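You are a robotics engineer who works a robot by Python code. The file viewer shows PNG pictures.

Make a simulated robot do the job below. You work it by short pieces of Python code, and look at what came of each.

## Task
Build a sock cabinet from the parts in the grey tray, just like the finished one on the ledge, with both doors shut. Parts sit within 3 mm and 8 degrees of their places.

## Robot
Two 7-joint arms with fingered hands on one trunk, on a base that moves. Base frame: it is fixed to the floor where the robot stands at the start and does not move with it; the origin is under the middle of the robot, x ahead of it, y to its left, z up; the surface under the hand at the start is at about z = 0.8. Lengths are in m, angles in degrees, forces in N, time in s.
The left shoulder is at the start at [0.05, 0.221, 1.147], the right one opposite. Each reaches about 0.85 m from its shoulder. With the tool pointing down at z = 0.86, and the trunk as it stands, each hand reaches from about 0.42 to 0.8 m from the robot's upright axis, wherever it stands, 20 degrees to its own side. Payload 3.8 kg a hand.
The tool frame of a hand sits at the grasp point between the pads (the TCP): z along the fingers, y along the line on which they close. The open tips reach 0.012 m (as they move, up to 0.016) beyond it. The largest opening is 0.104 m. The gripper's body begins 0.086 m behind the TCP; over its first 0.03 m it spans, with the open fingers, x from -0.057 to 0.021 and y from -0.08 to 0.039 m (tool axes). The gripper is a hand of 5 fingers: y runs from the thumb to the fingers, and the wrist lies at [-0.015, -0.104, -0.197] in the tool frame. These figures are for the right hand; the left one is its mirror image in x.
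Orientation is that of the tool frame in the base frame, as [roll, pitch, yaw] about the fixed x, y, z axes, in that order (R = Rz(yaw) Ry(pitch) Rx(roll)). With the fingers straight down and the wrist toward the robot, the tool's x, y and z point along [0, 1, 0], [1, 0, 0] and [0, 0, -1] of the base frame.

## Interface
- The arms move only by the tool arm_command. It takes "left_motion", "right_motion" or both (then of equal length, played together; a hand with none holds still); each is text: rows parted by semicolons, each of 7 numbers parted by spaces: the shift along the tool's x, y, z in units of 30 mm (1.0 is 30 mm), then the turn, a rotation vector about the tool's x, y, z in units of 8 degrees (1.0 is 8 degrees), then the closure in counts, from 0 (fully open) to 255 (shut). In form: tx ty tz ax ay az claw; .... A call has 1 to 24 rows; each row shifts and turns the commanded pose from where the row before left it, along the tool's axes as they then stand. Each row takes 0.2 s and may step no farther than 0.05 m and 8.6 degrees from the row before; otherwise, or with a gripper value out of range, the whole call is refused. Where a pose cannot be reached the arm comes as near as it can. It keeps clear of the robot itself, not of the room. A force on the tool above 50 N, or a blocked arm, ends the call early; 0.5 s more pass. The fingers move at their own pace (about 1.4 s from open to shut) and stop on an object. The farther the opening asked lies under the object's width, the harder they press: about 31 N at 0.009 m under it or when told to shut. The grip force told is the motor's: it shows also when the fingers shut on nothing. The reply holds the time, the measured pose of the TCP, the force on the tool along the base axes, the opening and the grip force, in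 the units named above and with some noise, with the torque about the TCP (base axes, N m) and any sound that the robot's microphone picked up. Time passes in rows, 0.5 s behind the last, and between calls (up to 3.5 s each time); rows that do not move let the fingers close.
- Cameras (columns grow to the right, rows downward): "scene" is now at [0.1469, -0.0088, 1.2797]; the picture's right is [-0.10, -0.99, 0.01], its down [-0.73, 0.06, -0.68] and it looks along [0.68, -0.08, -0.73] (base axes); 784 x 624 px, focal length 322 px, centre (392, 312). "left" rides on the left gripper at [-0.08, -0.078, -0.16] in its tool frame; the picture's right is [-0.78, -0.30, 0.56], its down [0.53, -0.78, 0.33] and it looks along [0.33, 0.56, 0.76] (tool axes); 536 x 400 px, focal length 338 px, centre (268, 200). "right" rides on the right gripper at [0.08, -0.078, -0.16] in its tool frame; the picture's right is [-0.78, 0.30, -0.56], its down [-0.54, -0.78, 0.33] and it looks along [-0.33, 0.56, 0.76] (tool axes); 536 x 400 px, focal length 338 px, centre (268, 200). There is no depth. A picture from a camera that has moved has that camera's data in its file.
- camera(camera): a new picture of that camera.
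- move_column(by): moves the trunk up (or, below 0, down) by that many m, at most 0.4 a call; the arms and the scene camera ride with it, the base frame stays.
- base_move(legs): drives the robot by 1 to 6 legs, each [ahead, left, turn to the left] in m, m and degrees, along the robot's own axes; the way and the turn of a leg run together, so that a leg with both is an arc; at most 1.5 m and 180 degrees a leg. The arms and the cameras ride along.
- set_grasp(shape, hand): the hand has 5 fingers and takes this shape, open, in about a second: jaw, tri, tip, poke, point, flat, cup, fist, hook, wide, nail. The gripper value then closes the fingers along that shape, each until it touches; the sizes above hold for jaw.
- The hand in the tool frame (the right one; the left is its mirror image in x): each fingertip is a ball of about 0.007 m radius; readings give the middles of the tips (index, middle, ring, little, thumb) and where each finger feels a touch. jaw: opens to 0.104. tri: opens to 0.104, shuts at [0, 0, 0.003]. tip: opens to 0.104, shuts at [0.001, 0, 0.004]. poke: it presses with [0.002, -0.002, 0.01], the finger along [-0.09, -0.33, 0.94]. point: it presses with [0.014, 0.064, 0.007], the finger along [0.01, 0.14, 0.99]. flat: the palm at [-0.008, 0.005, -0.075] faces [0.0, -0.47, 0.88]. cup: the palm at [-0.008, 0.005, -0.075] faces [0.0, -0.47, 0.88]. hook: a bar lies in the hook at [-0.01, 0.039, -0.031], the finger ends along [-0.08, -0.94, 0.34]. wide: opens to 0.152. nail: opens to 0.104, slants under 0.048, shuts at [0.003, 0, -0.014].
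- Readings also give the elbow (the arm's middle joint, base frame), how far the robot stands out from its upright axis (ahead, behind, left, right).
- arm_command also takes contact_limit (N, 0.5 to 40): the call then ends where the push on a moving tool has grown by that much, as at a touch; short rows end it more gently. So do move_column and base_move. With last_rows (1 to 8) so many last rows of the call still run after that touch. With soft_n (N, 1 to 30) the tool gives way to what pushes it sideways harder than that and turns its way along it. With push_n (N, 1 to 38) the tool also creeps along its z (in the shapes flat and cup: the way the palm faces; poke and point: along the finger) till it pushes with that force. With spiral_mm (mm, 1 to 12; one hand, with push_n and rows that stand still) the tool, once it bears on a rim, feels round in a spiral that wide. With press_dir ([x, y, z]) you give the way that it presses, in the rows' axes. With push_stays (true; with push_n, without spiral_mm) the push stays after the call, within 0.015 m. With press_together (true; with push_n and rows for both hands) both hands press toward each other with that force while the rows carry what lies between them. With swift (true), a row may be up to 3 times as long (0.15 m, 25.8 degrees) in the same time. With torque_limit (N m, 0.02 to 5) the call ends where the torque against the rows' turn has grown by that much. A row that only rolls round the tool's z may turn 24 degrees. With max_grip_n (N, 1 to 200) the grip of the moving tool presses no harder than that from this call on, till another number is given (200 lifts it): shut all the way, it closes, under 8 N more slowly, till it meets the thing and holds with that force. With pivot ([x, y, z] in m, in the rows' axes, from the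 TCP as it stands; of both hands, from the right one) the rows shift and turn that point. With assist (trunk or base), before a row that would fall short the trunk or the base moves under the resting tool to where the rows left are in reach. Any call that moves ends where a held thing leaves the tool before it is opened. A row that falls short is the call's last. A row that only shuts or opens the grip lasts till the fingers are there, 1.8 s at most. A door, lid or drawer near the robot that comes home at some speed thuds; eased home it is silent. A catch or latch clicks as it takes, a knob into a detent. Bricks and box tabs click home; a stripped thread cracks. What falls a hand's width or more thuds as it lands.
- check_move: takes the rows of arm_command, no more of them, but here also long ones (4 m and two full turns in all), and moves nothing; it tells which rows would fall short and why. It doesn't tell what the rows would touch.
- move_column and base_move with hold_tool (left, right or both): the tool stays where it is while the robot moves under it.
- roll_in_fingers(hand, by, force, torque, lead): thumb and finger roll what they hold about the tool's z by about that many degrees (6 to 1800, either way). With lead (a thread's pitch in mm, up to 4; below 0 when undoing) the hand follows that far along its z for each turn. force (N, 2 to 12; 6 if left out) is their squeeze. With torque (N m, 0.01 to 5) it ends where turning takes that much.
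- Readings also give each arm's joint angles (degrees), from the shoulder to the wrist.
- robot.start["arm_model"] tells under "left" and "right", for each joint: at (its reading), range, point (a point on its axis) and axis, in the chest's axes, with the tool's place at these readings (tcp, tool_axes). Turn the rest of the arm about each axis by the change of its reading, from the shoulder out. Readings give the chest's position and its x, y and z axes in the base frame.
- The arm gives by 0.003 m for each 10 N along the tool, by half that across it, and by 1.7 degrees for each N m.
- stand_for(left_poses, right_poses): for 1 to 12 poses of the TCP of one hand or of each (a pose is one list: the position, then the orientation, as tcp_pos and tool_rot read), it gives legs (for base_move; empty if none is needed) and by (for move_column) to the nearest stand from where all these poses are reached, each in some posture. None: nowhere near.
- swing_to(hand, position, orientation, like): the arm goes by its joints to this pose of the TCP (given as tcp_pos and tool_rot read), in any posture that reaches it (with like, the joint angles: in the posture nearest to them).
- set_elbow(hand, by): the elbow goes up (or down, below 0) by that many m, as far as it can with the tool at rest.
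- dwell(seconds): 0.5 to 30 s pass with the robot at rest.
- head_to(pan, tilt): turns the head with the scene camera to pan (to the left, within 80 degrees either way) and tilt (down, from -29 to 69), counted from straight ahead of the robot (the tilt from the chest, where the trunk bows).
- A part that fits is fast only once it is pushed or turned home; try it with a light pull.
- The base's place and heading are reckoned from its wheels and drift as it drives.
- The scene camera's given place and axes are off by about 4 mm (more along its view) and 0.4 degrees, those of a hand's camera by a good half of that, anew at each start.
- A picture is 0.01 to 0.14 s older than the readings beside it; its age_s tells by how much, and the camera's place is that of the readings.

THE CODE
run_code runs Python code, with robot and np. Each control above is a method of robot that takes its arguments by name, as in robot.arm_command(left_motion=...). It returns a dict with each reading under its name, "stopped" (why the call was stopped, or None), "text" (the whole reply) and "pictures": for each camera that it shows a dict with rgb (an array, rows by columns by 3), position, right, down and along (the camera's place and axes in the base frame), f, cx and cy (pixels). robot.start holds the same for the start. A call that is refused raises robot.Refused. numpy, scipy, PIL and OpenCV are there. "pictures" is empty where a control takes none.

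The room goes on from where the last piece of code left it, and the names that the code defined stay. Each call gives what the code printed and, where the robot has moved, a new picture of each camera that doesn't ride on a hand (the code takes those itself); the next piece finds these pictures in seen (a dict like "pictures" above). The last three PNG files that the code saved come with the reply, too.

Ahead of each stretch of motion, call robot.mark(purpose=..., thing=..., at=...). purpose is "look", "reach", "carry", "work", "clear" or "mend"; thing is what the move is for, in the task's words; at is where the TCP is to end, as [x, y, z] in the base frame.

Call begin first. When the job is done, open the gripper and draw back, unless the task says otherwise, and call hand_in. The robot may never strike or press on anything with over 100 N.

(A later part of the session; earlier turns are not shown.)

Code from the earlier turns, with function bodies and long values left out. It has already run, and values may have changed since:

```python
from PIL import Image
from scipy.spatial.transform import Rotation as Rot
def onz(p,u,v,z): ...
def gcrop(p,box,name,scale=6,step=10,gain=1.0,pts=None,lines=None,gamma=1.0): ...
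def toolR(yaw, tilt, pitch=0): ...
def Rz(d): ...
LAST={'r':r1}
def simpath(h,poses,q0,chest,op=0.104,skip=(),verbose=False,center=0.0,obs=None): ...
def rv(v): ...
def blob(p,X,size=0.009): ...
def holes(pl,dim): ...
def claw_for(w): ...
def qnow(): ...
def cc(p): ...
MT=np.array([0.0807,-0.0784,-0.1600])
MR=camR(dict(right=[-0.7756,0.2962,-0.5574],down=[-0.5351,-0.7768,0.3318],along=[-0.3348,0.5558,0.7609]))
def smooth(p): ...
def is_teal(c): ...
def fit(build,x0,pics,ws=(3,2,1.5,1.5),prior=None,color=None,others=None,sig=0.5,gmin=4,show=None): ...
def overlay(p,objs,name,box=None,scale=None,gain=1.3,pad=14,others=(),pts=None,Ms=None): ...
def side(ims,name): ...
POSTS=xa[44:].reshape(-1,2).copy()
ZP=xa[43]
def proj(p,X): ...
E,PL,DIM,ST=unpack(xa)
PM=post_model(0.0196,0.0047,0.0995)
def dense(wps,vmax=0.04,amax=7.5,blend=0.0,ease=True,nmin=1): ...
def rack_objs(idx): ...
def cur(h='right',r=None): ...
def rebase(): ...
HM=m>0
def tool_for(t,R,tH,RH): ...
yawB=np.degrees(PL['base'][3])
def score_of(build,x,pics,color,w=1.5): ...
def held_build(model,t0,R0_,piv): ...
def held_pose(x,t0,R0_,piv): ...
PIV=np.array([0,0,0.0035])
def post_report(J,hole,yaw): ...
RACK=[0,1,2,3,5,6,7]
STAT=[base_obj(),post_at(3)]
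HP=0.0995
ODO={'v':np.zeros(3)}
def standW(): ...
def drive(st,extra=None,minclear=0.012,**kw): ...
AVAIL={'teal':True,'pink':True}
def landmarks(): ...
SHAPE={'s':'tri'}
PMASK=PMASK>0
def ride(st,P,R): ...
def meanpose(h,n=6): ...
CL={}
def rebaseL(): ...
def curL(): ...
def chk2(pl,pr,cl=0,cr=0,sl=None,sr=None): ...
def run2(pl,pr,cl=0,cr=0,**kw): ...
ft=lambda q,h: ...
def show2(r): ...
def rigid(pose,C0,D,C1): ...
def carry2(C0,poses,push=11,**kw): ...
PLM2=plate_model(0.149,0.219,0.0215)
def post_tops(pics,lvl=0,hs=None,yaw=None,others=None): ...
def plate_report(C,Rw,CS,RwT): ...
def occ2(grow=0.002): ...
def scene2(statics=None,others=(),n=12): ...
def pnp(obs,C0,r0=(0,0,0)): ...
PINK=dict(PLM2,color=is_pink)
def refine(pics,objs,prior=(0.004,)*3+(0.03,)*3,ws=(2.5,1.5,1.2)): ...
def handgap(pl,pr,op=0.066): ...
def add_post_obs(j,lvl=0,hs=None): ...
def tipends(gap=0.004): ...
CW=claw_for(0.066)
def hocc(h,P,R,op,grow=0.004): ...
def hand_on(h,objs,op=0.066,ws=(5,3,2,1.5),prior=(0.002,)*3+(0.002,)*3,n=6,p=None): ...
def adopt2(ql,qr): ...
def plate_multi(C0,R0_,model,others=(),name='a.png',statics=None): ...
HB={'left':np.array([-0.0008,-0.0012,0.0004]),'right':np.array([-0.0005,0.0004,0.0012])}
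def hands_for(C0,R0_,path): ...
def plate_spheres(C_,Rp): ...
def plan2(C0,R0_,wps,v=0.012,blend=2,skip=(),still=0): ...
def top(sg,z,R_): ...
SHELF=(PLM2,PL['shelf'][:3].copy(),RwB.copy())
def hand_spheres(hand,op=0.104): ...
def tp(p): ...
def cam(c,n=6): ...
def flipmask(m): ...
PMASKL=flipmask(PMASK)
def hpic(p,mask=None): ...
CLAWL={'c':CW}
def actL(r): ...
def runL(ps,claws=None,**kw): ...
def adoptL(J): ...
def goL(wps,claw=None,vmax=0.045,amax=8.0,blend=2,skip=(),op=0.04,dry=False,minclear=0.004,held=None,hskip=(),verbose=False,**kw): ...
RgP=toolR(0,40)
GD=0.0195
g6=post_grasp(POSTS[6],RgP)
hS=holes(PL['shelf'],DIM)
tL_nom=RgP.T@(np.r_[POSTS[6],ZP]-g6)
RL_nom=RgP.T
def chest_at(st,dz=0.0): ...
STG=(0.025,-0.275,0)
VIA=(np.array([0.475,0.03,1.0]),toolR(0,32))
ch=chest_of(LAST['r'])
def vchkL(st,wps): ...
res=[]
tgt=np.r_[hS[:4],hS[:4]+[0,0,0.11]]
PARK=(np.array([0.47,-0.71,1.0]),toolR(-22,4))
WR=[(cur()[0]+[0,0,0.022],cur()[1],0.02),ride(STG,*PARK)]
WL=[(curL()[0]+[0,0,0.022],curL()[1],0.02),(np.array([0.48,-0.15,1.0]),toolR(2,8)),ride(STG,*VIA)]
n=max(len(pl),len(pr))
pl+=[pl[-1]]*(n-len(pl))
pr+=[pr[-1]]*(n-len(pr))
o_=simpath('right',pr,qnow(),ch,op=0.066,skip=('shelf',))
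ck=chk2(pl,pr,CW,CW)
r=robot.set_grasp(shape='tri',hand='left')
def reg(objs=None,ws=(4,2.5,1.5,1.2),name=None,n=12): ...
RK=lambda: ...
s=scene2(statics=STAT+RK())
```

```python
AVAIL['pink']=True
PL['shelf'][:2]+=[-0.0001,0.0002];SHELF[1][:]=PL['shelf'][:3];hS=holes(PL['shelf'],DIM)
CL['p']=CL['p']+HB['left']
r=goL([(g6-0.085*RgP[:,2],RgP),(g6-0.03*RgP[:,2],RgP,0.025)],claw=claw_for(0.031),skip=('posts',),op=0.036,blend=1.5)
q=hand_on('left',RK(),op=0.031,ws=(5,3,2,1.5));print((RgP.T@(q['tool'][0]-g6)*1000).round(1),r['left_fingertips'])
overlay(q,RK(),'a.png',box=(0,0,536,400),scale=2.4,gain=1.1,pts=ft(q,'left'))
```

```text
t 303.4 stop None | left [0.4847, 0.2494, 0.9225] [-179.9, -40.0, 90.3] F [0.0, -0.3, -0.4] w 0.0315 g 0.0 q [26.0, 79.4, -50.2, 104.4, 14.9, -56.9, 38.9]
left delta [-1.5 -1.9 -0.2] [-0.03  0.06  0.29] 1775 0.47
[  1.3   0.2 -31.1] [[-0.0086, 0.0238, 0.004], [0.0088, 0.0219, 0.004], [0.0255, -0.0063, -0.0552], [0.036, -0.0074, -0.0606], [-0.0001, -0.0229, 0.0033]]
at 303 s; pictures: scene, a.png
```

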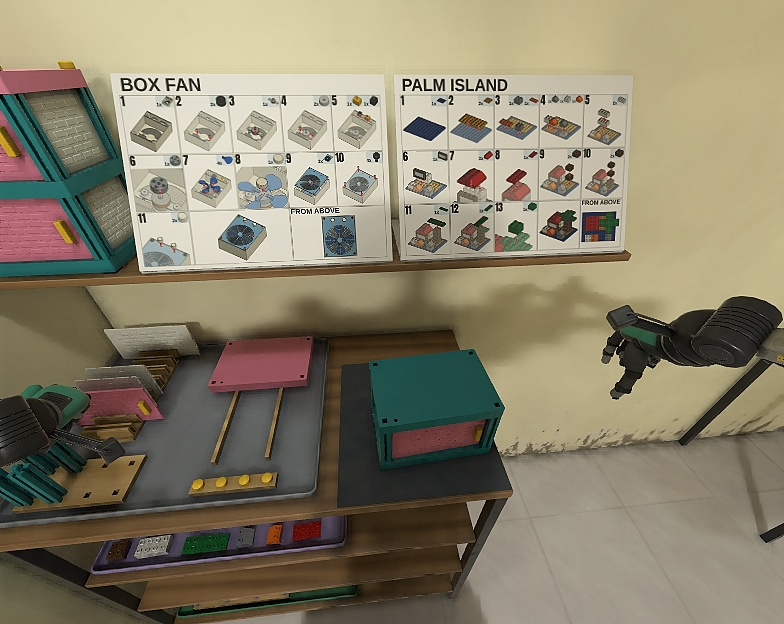

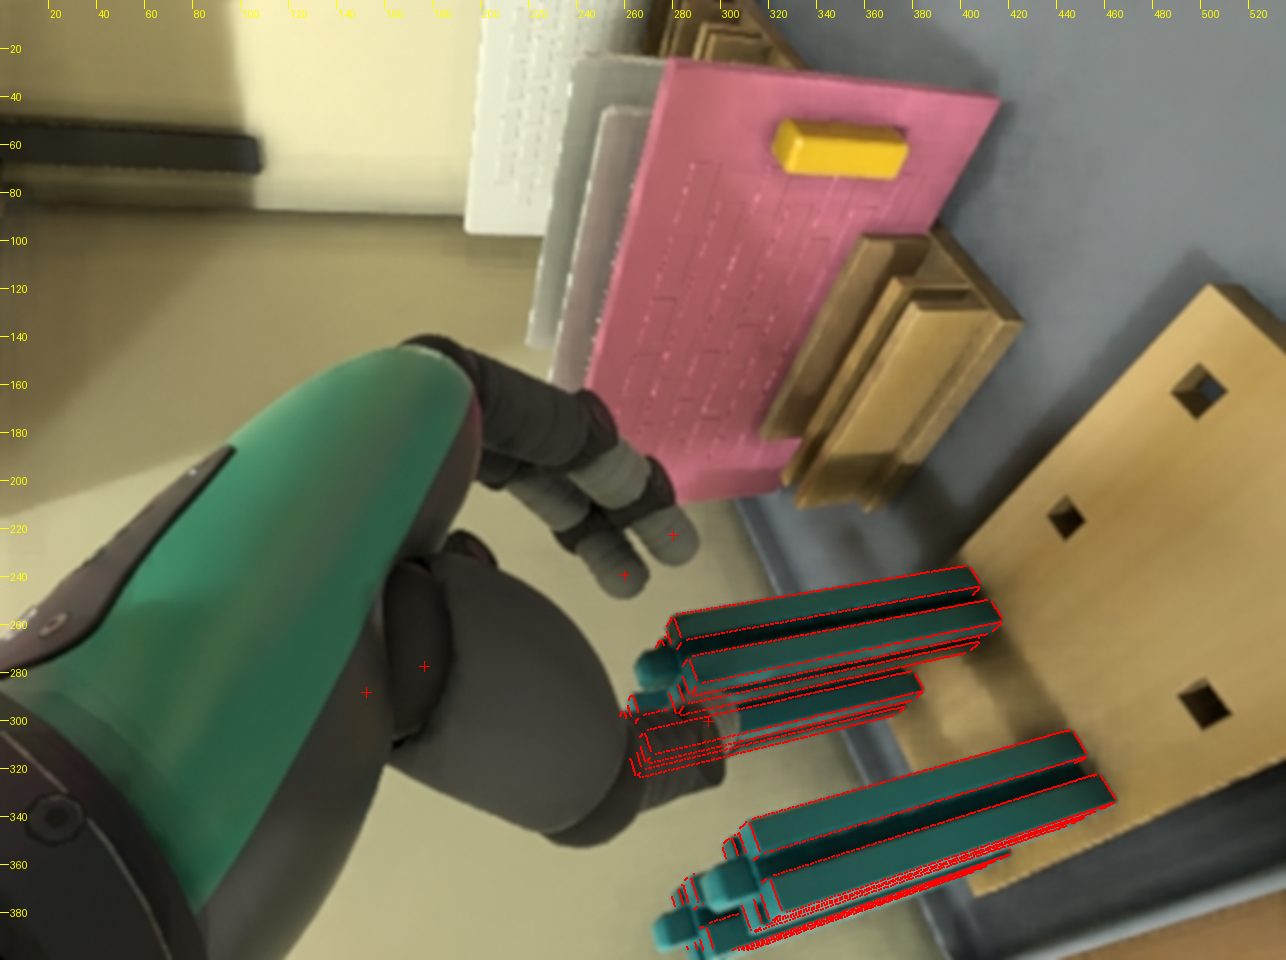

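```python
adoptL(q)
r=runL(dense([curL(),(g6,RgP)],0.012,3,blend=0,ease=False),contact_limit=3);assert r['stopped'] is None
q=hand_on('left',RK(),op=0.031,ws=(3,2,1.5));print((RgP.T@(q['tool'][0]-g6)*1000).round(1));adoptL(q)
im1=overlay(q,RK(),None,box=(200,180,450,400),scale=3.3,gain=1.2,pts=ft(q,'left'))
assert np.linalg.norm(q['tool'][0]-g6)<0.004
r=runL([(g6+RgP@[0,-0.0005,0],RgP)]*3,[CLAWL['c'],255,255],max_grip_n=12);print([r['left_fingertips'][j] for j in(0,1,4)])
RACK.remove(6)
p=cam('left');PMt=dict(PM,color=is_teal)
def post_inhandL(p,t0,R0_,tl=(0,-2,2),pin=0.0012,ws=(4,2.5,1.5,1.2),verbose=True):
    q=hpic(p);b=held_build(PMt,t0,R0_,PIV);out=[]
    for a in tl:
        x,info=fit(b,np.r_[0,0,0,R0_@np.radians([a,0,0])],[q],ws=ws,prior=(pin,)*3+(0.06,)*3);out.append((score_of(b,x,[q],is_teal),x,info))
    out.sort(key=lambda o:-o[0]);t,R=held_pose(out[0][1],t0,R0_,PIV)
    if verbose: print('inhand',[round(o[0]) for o in out],t,np.degrees(Rot.from_matrix(RgP@R).as_rotvec()).round(2),out[0][2]['n'],out[0][2]['med'])
    return t,R,q,b(out[0][1],q)
t_,R_,q_,ob=post_inhandL(p,tL_nom,RL_nom)
side([im1,overlay(q_,ob,None,box=(200,180,450,400),scale=3.3,gain=1.2)],'a.png')
```

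```text
t 305.1 stop None | left [0.4824, 0.2692, 0.8975] [-179.8, -40.0, 90.2] F [-0.6, -0.1, -0.2] w 0.0315 g 0.1 q [24.5, 77.9, -51.0, 99.3, 12.5, -52.4, 40.1]
left delta [-0.5 -1.8  0.8] [-0.02  0.05  0.14] 1848 0.43
[-0.1 -0.6  0.9]
t 306.6 stop None | left [0.4833, 0.2676, 0.8974] [-179.9, -40.0, 90.3] F [0.5, 0.0, 0.9] w 0.0154 g 12.3 q [24.5, 77.9, -51.0, 99.5, 12.5, -52.6, 40.2]
    left_mean force: [0.65, -0.06, 0.38] | left_touch: [[-0.0086, 0.01, 0.0036], [0.009, 0.0087, 0.0037], -, -, [0.0003, -0.0094, 0.0033]]
[[-0.0082, 0.0147, 0.0037], [0.0093, 0.0146, 0.0042], [-0.0004, -0.015, 0.0029]]
inhand [337, 336, 335] [ 0.013  -0.001  -0.0111] [ 0.82 -0.94  5.28] 450 0.22
at 307 s; pictures: scene, a.png
```

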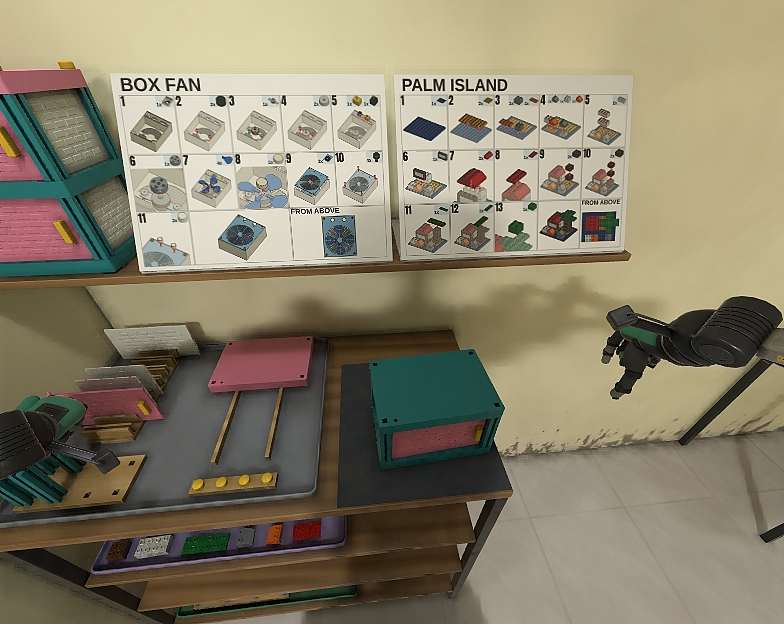

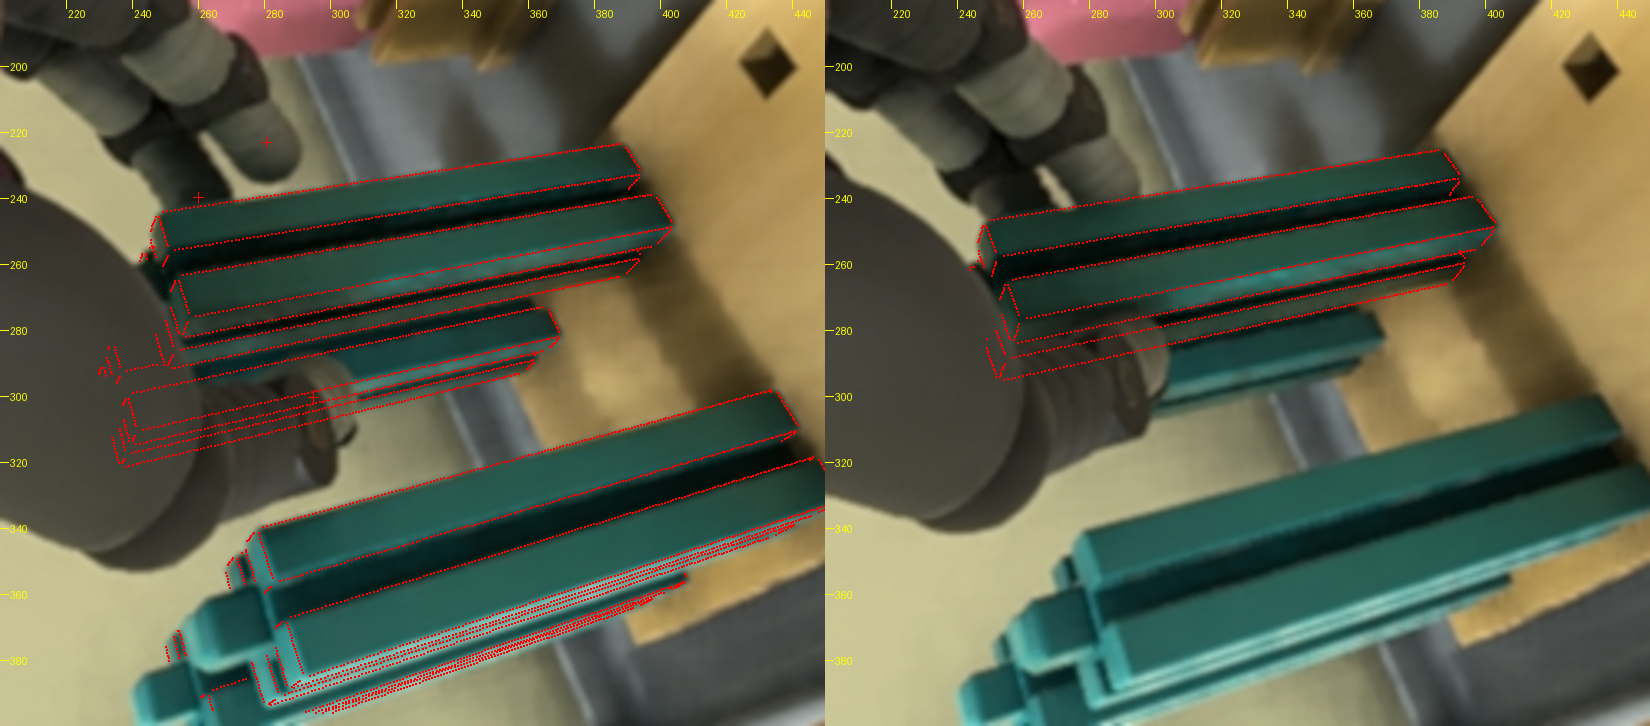

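```python
qq=dict(q,mask=PMASKL,occ=None)
for tw in (-4,0,4):
    T0=np.r_[POSTS[6],ZP];pv=T0-[0,0,GD]
    b=lambda x,_:[(PMt,pv+rv(x[3:])@(T0-pv)+x[:3],rv(x[3:])@Rz(tw))]
    x,info=fit(b,np.zeros(6),[qq],ws=(3,2,1.5,1.2),prior=(0.0012,)*3+(0.06,)*3);print('before',tw,(x[:3]*1000).round(1),np.degrees(Rot.from_matrix(b(x,0)[0][2]).as_rotvec()).round(2),info['n'],info['med'],round(score_of(b,x,[qq],is_teal)))
for tw in (-4,0,4): post_inhandL(p,tL_nom,RL_nom@Rz(tw),tl=(0,))
side([gcrop(q,(300,215,410,290),None,scale=8,gain=1.8),gcrop(p,(300,215,410,290),None,scale=8,gain=1.8)],'a.png')
```

```text
before -4 [-0.1  0.2 -0.3] [0.14 0.04 3.11] 450 0.24 329
before 0 [-0.1  0.3 -0.3] [0.12 0.06 3.21] 451 0.23 329
before 4 [-0.1  0.3 -0.3] [0.17 0.04 3.34] 451 0.22 330
inhand [334] [ 0.0127 -0.0011 -0.0112] [ 1.05 -1.06  5.18] 450 0.24
inhand [336] [ 0.0127 -0.0011 -0.0112] [ 1.04 -1.05  5.3 ] 450 0.22
inhand [336] [ 0.0128 -0.0011 -0.0111] [ 1.06 -1.06  5.41] 450 0.22
at 307 s; pictures: a.png
```

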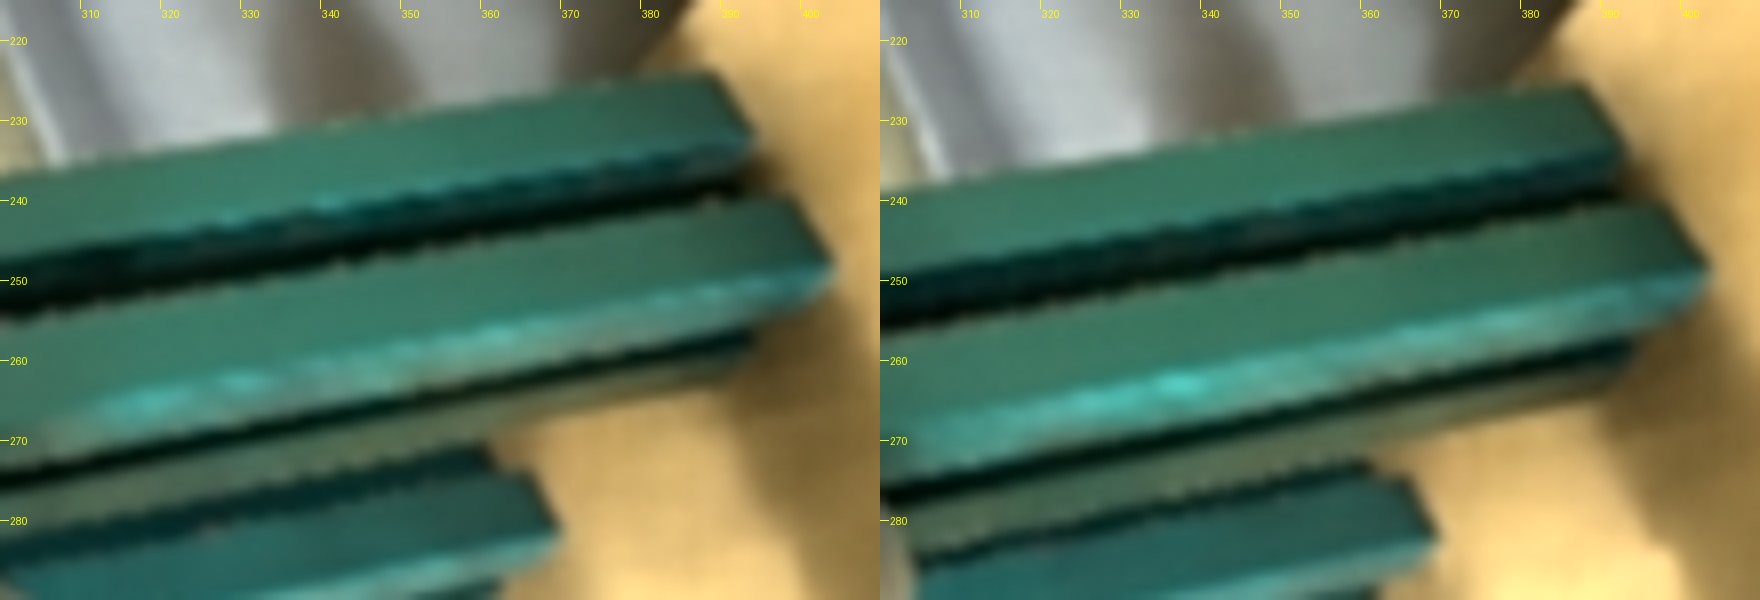

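```python
def near_corner(e):
    a,b=np.array(e[0]),np.array(e[1]);return abs(a[2]-b[2])>0.05 and a[0]<-0.009 and a[1]<-0.009
PMt=dict(PM,color=is_teal,edges=[e for e in PM['edges'] if not near_corner(e)]);print(len(PMt['edges']))
b=lambda x,_:[(PMt,pv+rv(x[3:])@(T0-pv)+x[:3],rv(x[3:]))]
x,info=fit(b,np.zeros(6),[qq],ws=(3,2,1.5,1.2),prior=(0.0012,)*3+(0.06,)*3);print('before',(x[:3]*1000).round(1),np.degrees(x[3:]).round(2),info['n'],info['med'])
t_,R_,q_,ob=post_inhandL(p,tL_nom,RL_nom)
def post_sph(t,R):
    g_=np.array([[0,0,z] for z in np.linspace(-0.098,-0.01,8)]);return lambda P,Rt:np.c_[P+(t+g_@R.T)@Rt.T,np.full(8,0.013)]
def plan_post(j,t,R,h=0.016):
    Pt,Rt=tool_for(hS[j]+[0,0,HP+h],Rz(yawB-90),t,R);P,R0_=curL()
    W=[(P+[0,0,0.016],R0_,0.01),(P+[0.002,-0.035,0.06],R0_,0.03),(np.array([0.50,0.02,1.06]),toolR(-35,40))]
    if j in(3,2): W+=[(np.array([0.53,-0.21,1.085]),toolR(-70,40))]
    else: W+=[(np.array([0.455,-0.19,1.085]),toolR(-70,40))]
    W+=[(Pt+[-0.012,0.035,0.022],Rt),(Pt-HB['left'],Rt,0.02)]
    return W,Pt
W,Pt=plan_post(3,tL_nom,RL_nom)
goL(W,dry=True,op=0.02,skip=('posts',),blend=1.5,held=post_sph(t_,R_))
```

```text
47
before [-0.2  0.1 -0. ] [0.03 0.14 2.9 ] 378 0.28
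inhand [284, 282, 281] [ 0.0128 -0.0011 -0.0114] [ 0.94 -0.98  4.97] 379 0.28
rows 24 {'ledge': 0.028} ('err', np.float64(0.0), 'margin', 12, array([ 66.,  -6., -68.,  71.,  35., -54., -28.])) held {'table': 0.003, 'peg3_0': 0.016, 'shelf': 0.004} every row is in reach
at 307 s; pictures: scene
```

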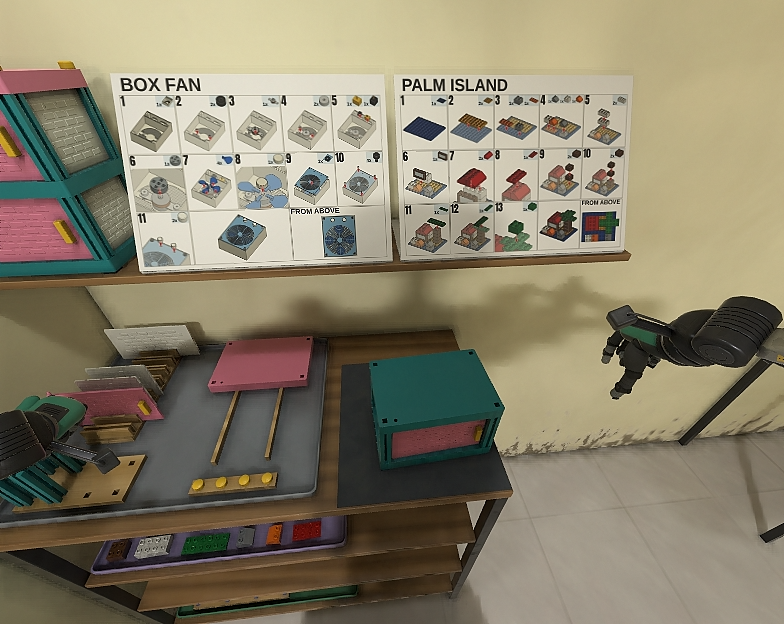

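```python
for i in (6,2,7):
    T1=np.r_[POSTS[i],ZP];oth=[(PM,np.r_[POSTS[k],ZP],np.eye(3)) for k in (6,2,7,3) if k!=i]
    b=lambda x,_:[(dict(PM,color=is_teal),T1+[x[0],x[1],0],rv([0,0,x[2]]))]
    x,info=fit(b,np.zeros(3),[qq],ws=(3,2,1.5,1.2),prior=(0.001,0.001,0.1),others=oth);print(i,(x[:2]*1000).round(2),np.degrees(x[2]).round(2),info['n'],info['med'])
    M=info['Ms'][0][2];Eg=np.array(PM['edges']);m_,t1,R1_=b(x,0)[0];X=t1+(Eg[M['ei'],0]+(Eg[M['ei'],1]-Eg[M['ei'],0])*M['ts'][:,None])@R1_.T;res_=((proj(qq,X)-M['q'])*M['n']).sum(1)*np.sign(M['n'][:,1])
    print([((Eg[e,0,:2]*1000).round(1).tolist(),int((M['ei']==e).sum()),float(np.median(res_[M['ei']==e]).round(2))) for e in np.unique(M['ei']) if abs(Eg[e,0,2]-Eg[e,1,2])>0.05])
```

```text
6 [-0.22  0.23] 3.23 449 0.23
[([-9.8, -9.8], 71, 0.14), ([-9.8, -2.4], 69, -0.54), ([-2.4, -9.8], 69, 0.18), ([-9.8, 2.4], 60, 0.41), ([-9.8, 9.8], 40, -0.04), ([2.4, -9.8], 65, -0.11), ([9.8, -9.8], 60, -0.14)]
2 [-0.31  0.37] 1.94 761 0.19
[([-9.8, -9.8], 113, 0.22), ([-9.8, -2.4], 81, 0.17), ([-2.4, -9.8], 111, -0.15), ([-9.8, 2.4], 101, 0.34), ([-9.8, 9.8], 108, -0.02), ([2.4, -9.8], 57, -0.7), ([9.8, -9.8], 96, -0.04), ([9.8, 2.4], 2, 0.59)]
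7 [-0.29  0.32] 2.83 189 0.18
[([-9.8, -9.8], 45, 0.21), ([-9.8, -2.4], 42, -0.04), ([-2.4, -9.8], 46, -0.29), ([-9.8, 2.4], 34, -0.07), ([-9.8, 9.8], 14, 0.9)]
at 307 s; pictures: none, as the robot has not moved
```

```python
PMt=dict(PM,color=is_teal)
def jointL(p,scs,model,t0,R0_,statics,starts=(np.zeros(6),),pin=(0.001,0.05),ph=(0.002,0.003),ws=(3,2,1.5,1.2),gmin=4,name='a.png',pads=(60,16),op=0.02):
    q=hpic(p);Pc,Rc=q['tool'];Pm=(Pc+np.array(p['read']['left_tcp_pos']))/2+HB['left'];pics=[q]+[dict(s_,scene=True) for s_ in scs]
    def true(x): return Pm+x[6:9],rv(x[9:12])@Rc
    def b(x,pp):
        t,R=held_pose(x,t0,R0_,PIV);Pt,Rt=true(x)
        if pp.get('scene'): return [(model,Pt+Rt@t,Rt@R)]+list(statics)
        Z=Rc@Rt.T
        return [(model,Pc+Rc@t,Rc@R)]+[(m,Pc+Z@(tt-Pt),Z@RR) for m,tt,RR in statics]
    out=[]
    for s0 in starts:
        x,info=fit(b,np.r_[s0,np.zeros(6)],pics,ws=ws,prior=(pin[0],)*3+(pin[1],)*3+(ph[0],)*3+(ph[1],)*3,gmin=gmin);out.append((score_of(b,x,pics,None),x,info))
    out.sort(key=lambda o:-o[0]);x=out[0][1];t,R=held_pose(x,t0,R0_,PIV);Pt,Rt=true(x)
    print('scores',[round(o[0]) for o in out],'inhand',t,'d',np.degrees(x[3:6]).round(1),'hand shift',(x[6:9]*1000).round(1),np.degrees(x[9:]).round(2),'n',out[0][2]['n'],'med',out[0][2]['med'])
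    if name:
        ims=[]
        for pp,pad in zip(pics,pads):
            ob=b(x,pp);c=np.array([ob[0][1]+ob[0][2]@v for e in ob[0][0]['edges'] for v in e]);uv=proj(pp,c);Hh,W=pp['rgb'].shape[:2]
            box=(max(0,int(uv[:,0].min()-pad)),max(0,int(uv[:,1].min()-pad)),min(W,int(uv[:,0].max()+pad)),min(Hh,int(uv[:,1].max()+pad)))
            ims.append(overlay(pp,ob,None,box=box,scale=min(10,850/max(box[3]-box[1],box[2]-box[0])),gain=1.4))
        side(ims,name)
    return dict(t=t,R=R,tool=(Pt,Rt),T=Pt+Rt@t,Rw=Rt@R,x=x,info=out[0][2],pics=(p,scs))
def meas_postL(j,t0,R0_):
    p=cam('left');t_,R_,q_,ob=post_inhandL(p,t0,R0_)
    s=scene2(others=ob);J=jointL(p,[s],PMt,t_,R_,STAT)
    tw=np.degrees(Rot.from_matrix(J['Rw']@Rz(yawB-90).T).as_rotvec()[2]);post_report(J,hS[j],yawB-90)
    J['Rfit']=J['R'];J['R']=J['R']@Rz(-(tw-0.7*(tw-2.8)));return J
robot.mark(purpose="carry",thing="upper rear right post",at=[float(v) for v in Pt-[0,0,0.016]])
r=goL(W,op=0.02,skip=('posts',),hskip=('table','shelf'),blend=1.5,held=post_sph(t_,R_))
print([r['left_fingertips'][j] for j in(0,1,4)])
J=meas_postL(3,t_,R_)
```

```text
t 311.9 stop None | left [0.582, -0.4914, 1.044] [-179.6, -40.1, 4.1] F [0.3, -0.4, -1.0] w 0.0143 g 11.6 q [69.7, -4.0, -74.3, 71.2, 38.6, -51.3, -23.2]
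    left_touch: [[-0.0089, 0.0094, 0.0037], [0.0086, 0.0093, 0.0037], -, -, [0.0009, -0.0113, 0.0029]]
[[-0.0084, 0.0146, 0.0021], [0.0095, 0.013, 0.0041], [0.0004, -0.016, 0.0035]]
inhand [318, 317, 316] [ 0.0124 -0.0017 -0.0107] [ 0.43 -1.42  1.53] 452 0.3
scene [-0.4  0.3  0.3] [ 0.01 -0.02 -0.01] 832 0.21
scores [1087] inhand [ 0.0122 -0.0017 -0.0105] d [-0.1  0.1  0. ] hand shift [0.3 0.4 0. ] [ 0.03  0.   -0.04] n 1539 med 0.21
peg tip - hole mm [-2.8 -0.2  2.2] rot [-1.06 -0.7   1.17]
at 312 s; pictures: scene, a.png
```

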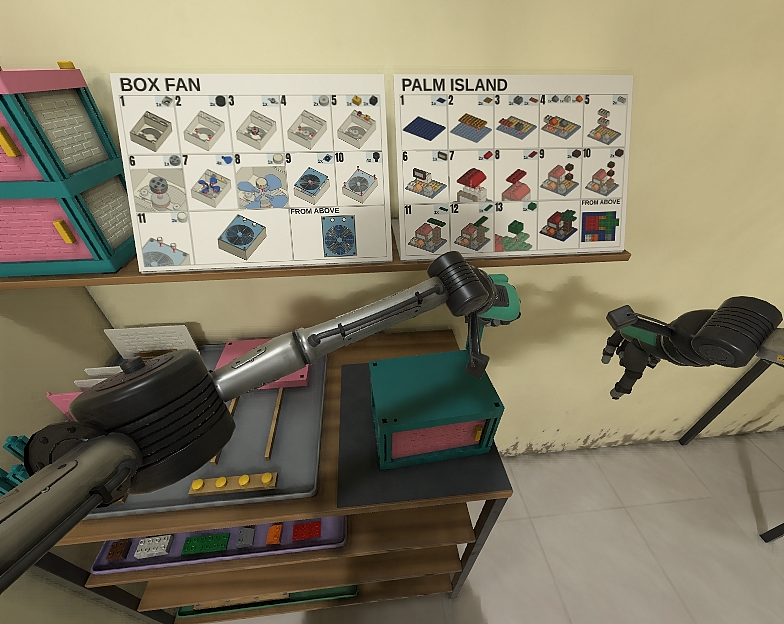

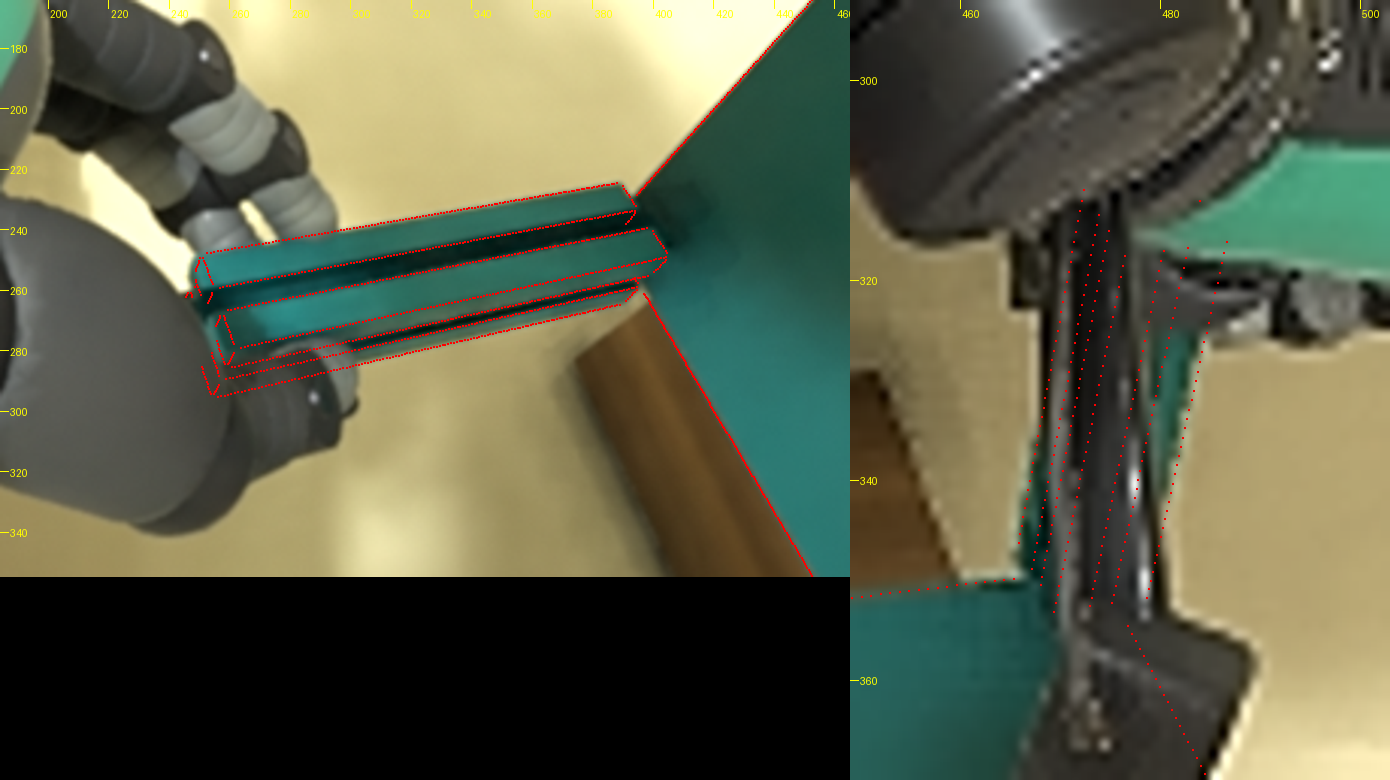

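```python
def zL(): return (LAST['r']['left_tcp_pos'][2]+2*meanpose('left',4)[0][2])/3
def insert_postL(J,j,name,off=(0,0,0)):
    adoptL(J);z0=zL();Ph,Rt=tool_for(hS[j]+[0,0,HP]+np.array(off,float),Rz(yawB-90),J['t'],J['R'])
    robot.mark(purpose="carry",thing=name,at=[float(v) for v in Ph]);P0=curL()[0]
    ps=dense([curL(),(Ph+[0,0,0.0125],Rt,0.003),(Ph+[0,0,-0.0055],Rt,0.0035)],blend=0,ease=False,amax=1.5)
    r=runL(ps,255,contact_limit=4);left=(P0[2]+zL()-z0-Ph[2])*1000;print('above home mm',round(left,1));return left
left=insert_postL(J,3,'upper rear right post')
p=cam('left');t_,R_,q_,ob=post_inhandL(p,J['t'],J['Rfit']);J2=jointL(p,[],PMt,t_,R_,STAT);post_report(J2,hS[3],yawB-90)
```

```text
t 313.4 stop stopped in row 5 (left hand): the force on the tool changed by as much as was asked; the commanded pose now lies on the row's line, as far along as the tool got | left [0.5882, -0.4948, 1.0416] [-178.5, -39.4, 4.1] F [-0.8, -0.3, 2.6] w 0.0148 g 11.8 q [75.1, -4.8, -80.3, 68.1, 43.6, -48.9, -19.5]
    left_touch: [[-0.009, 0.0094, 0.003], [0.0086, 0.0092, 0.0039], -, -, [0.0009, -0.0108, 0.0024]]
above home mm 8.8
inhand [324, 323, 322] [ 0.0118 -0.0019 -0.0101] [ 0.24 -1.11  0.84] 448 0.29
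scores [489] inhand [ 0.0117 -0.0019 -0.0099] d [-0.   0.1 -0. ] hand shift [-0.4  0.8 -0.7] [ 0.14 -0.   -0.16] n 651 med 0.24
peg tip - hole mm [ 0.9 -1.1 -1.3] rot [0.16 0.43 1.35]
at 313 s; pictures: scene, a.png
```

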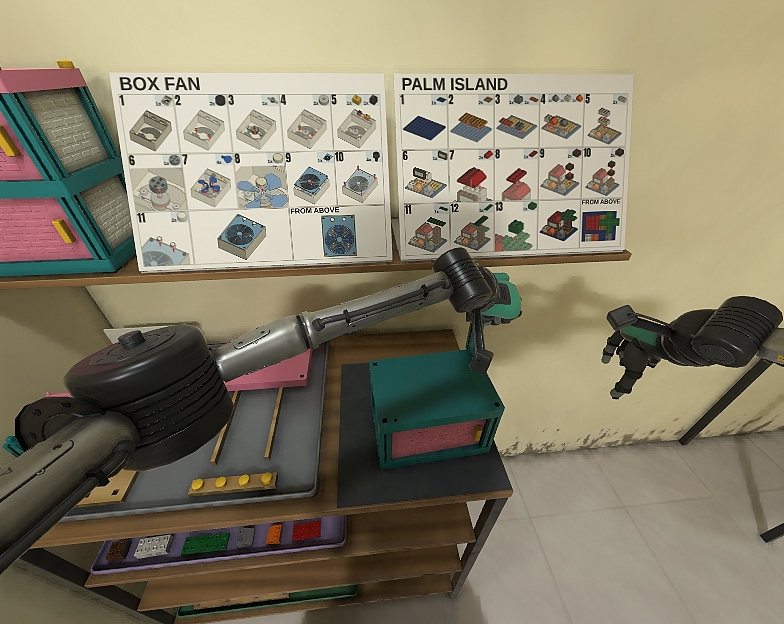

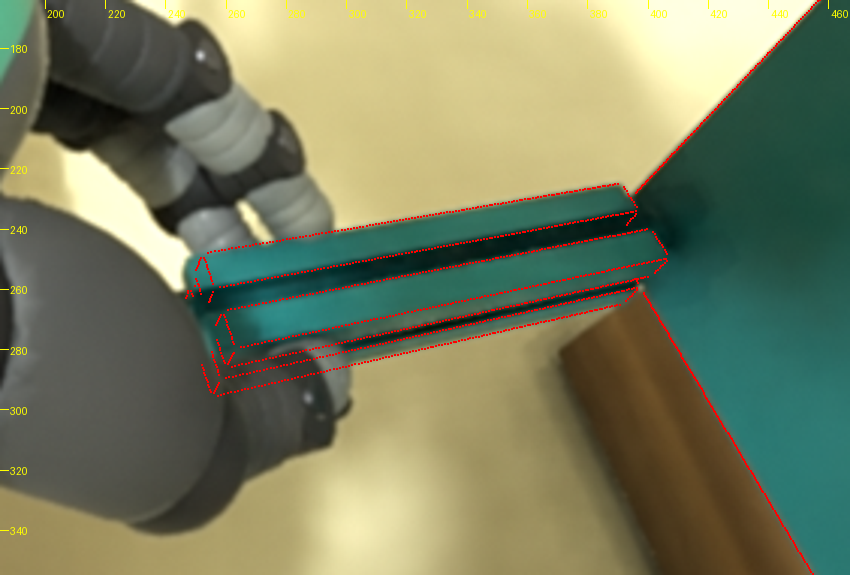

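```python
from PIL import ImageDraw
def polymask(pts):
    im=Image.new('L',(536,400),0);ImageDraw.Draw(im).polygon(pts,fill=1);return np.array(im)>0
HML=polymask([(0,130),(205,130),(208,228),(232,242),(247,262),(256,279),(262,283),(292,274),(304,284),(307,305),(298,322),(262,336),(235,348),(150,325),(85,400),(0,400)])
MASKL={'m':HML}
def hpic(p,mask=None):
    q=cc(p);q['_sm']=smooth(p);q['tool']=tp(p);q['mask']=MASKL['m'] if p['cam']=='left' else (HM if mask is None else mask);return q
ims=[]
for pic in (J['pics'][0],p):
    t_,R_,q_,ob=post_inhandL(pic,tL_nom+[0,-0.001,0],RL_nom,tl=(0,-2,2,4))
    J2=jointL(pic,[],PMt,t_,R_,STAT,name=None);post_report(J2,hS[3],yawB-90)
    ims.append(overlay(q_,ob,None,box=(230,205,430,315),scale=8,gain=1.7))
im=Image.new('RGB',(1600,1760));im.paste(ims[0],(0,0));im.paste(ims[1],(0,880));im.save('a.png')
```

```text
inhand [417, 417, 417, 414] [ 0.0139 -0.0013 -0.0109] [-0.88 -0.82  1.29] 597 0.28
scores [620] inhand [ 0.0142 -0.0011 -0.0106] d [ 0.1 -0.1 -0.1] hand shift [0.2 0.4 0. ] [ 0.04 -0.01 -0.04] n 827 med 0.22
peg tip - hole mm [-4.4  0.4  3.5] rot [-0.44  0.86  1.13]
inhand [420, 420, 417, 417] [ 0.0144 -0.0011 -0.0108] [-2.27  0.04  0.28] 592 0.25
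scores [584] inhand [ 0.0146 -0.001  -0.0105] d [ 0.1 -0.1 -0. ] hand shift [-0.4  0.8 -0.7] [ 0.14 -0.   -0.16] n 793 med 0.23
peg tip - hole mm [-2.3  0.   1.1] rot [1.21 3.22 0.86]
at 313 s; pictures: a.png
```

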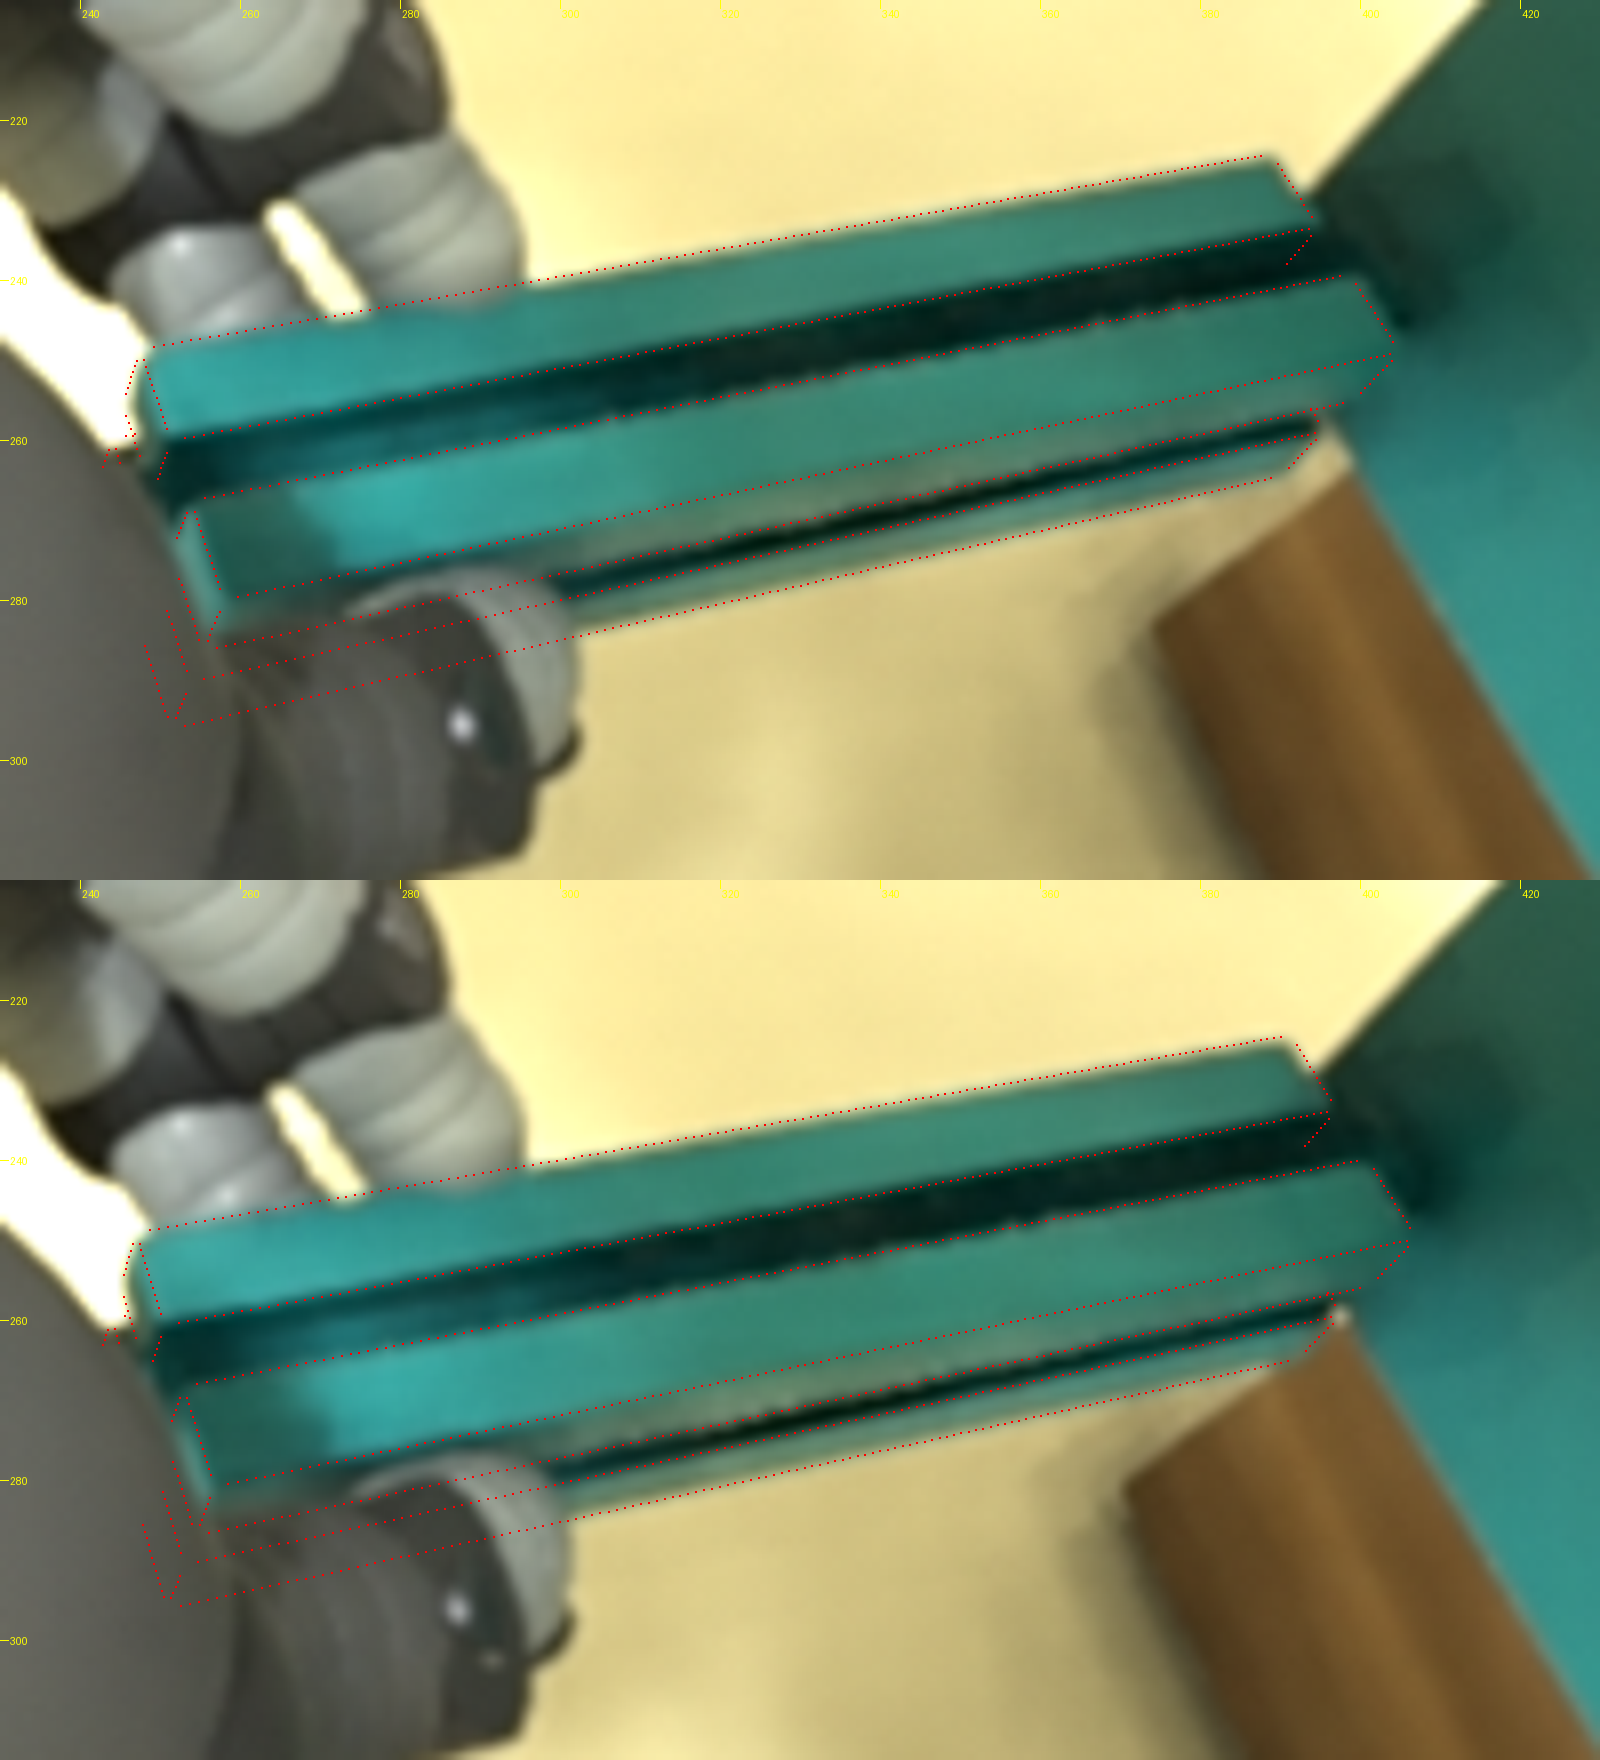

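```python
def untwist(J,k=0.7,bias=2.0):
    tw=np.degrees(Rot.from_matrix(J['Rw']@Rz(yawB-90).T).as_rotvec()[2]);J['Rfit']=J['R'];J['R']=J['R']@Rz(-(tw-k*(tw-bias)));return J
def meas_postL(j,t0,R0_):
    p=cam('left');t_,R_,q_,ob=post_inhandL(p,t0,R0_,pin=0.0008)
    s=scene2(others=ob);J=jointL(p,[s],PMt,t_,R_,STAT,pin=(0.0006,0.04));post_report(J,hS[j],yawB-90);return untwist(J)
J=untwist(J2);adoptL(J);P,R=curL();Ph,Rt=tool_for(hS[3]+[0,0,HP],Rz(yawB-90),J['t'],J['R'])
robot.mark(purpose="mend",thing="upper rear right post",at=[float(v) for v in Ph+[0,0,0.013]])
r=runL([(P+[0,0,0.003],R),(Ph+[0,0,0.0135],Rt)],255)
J=meas_postL(3,J['t'],J['Rfit'])
```

```text
t 314.3 stop None | left [0.584, -0.4925, 1.0453] [-179.9, -42.7, 6.1] F [0.8, 0.8, -0.4] w 0.0158 g 11.6 q [77.2, -2.8, -84.6, 72.3, 39.0, -47.4, -11.6]
    left_touch: [[-0.0089, 0.0088, 0.0034], [0.0076, 0.0088, 0.0035], -, -, [-0.0006, -0.0114, 0.0029]]
inhand [415, 415, 414] [ 0.0137 -0.0014 -0.0107] [-0.42 -1.46  1.79] 592 0.29
scene [-0.2  0.1  0.2] [ 0.02 -0.03 -0.03] 849 0.2
scores [1182] inhand [ 0.0137 -0.0014 -0.0107] d [ 0.   0.1 -0. ] hand shift [ 0.3  1.6 -0.2] [-0.02  0.03  0.08] n 1662 med 0.2
peg tip - hole mm [ 2.5 -0.8  5.3] rot [-1.33 -2.35  3.42]
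at 314 s; pictures: scene, a.png
```

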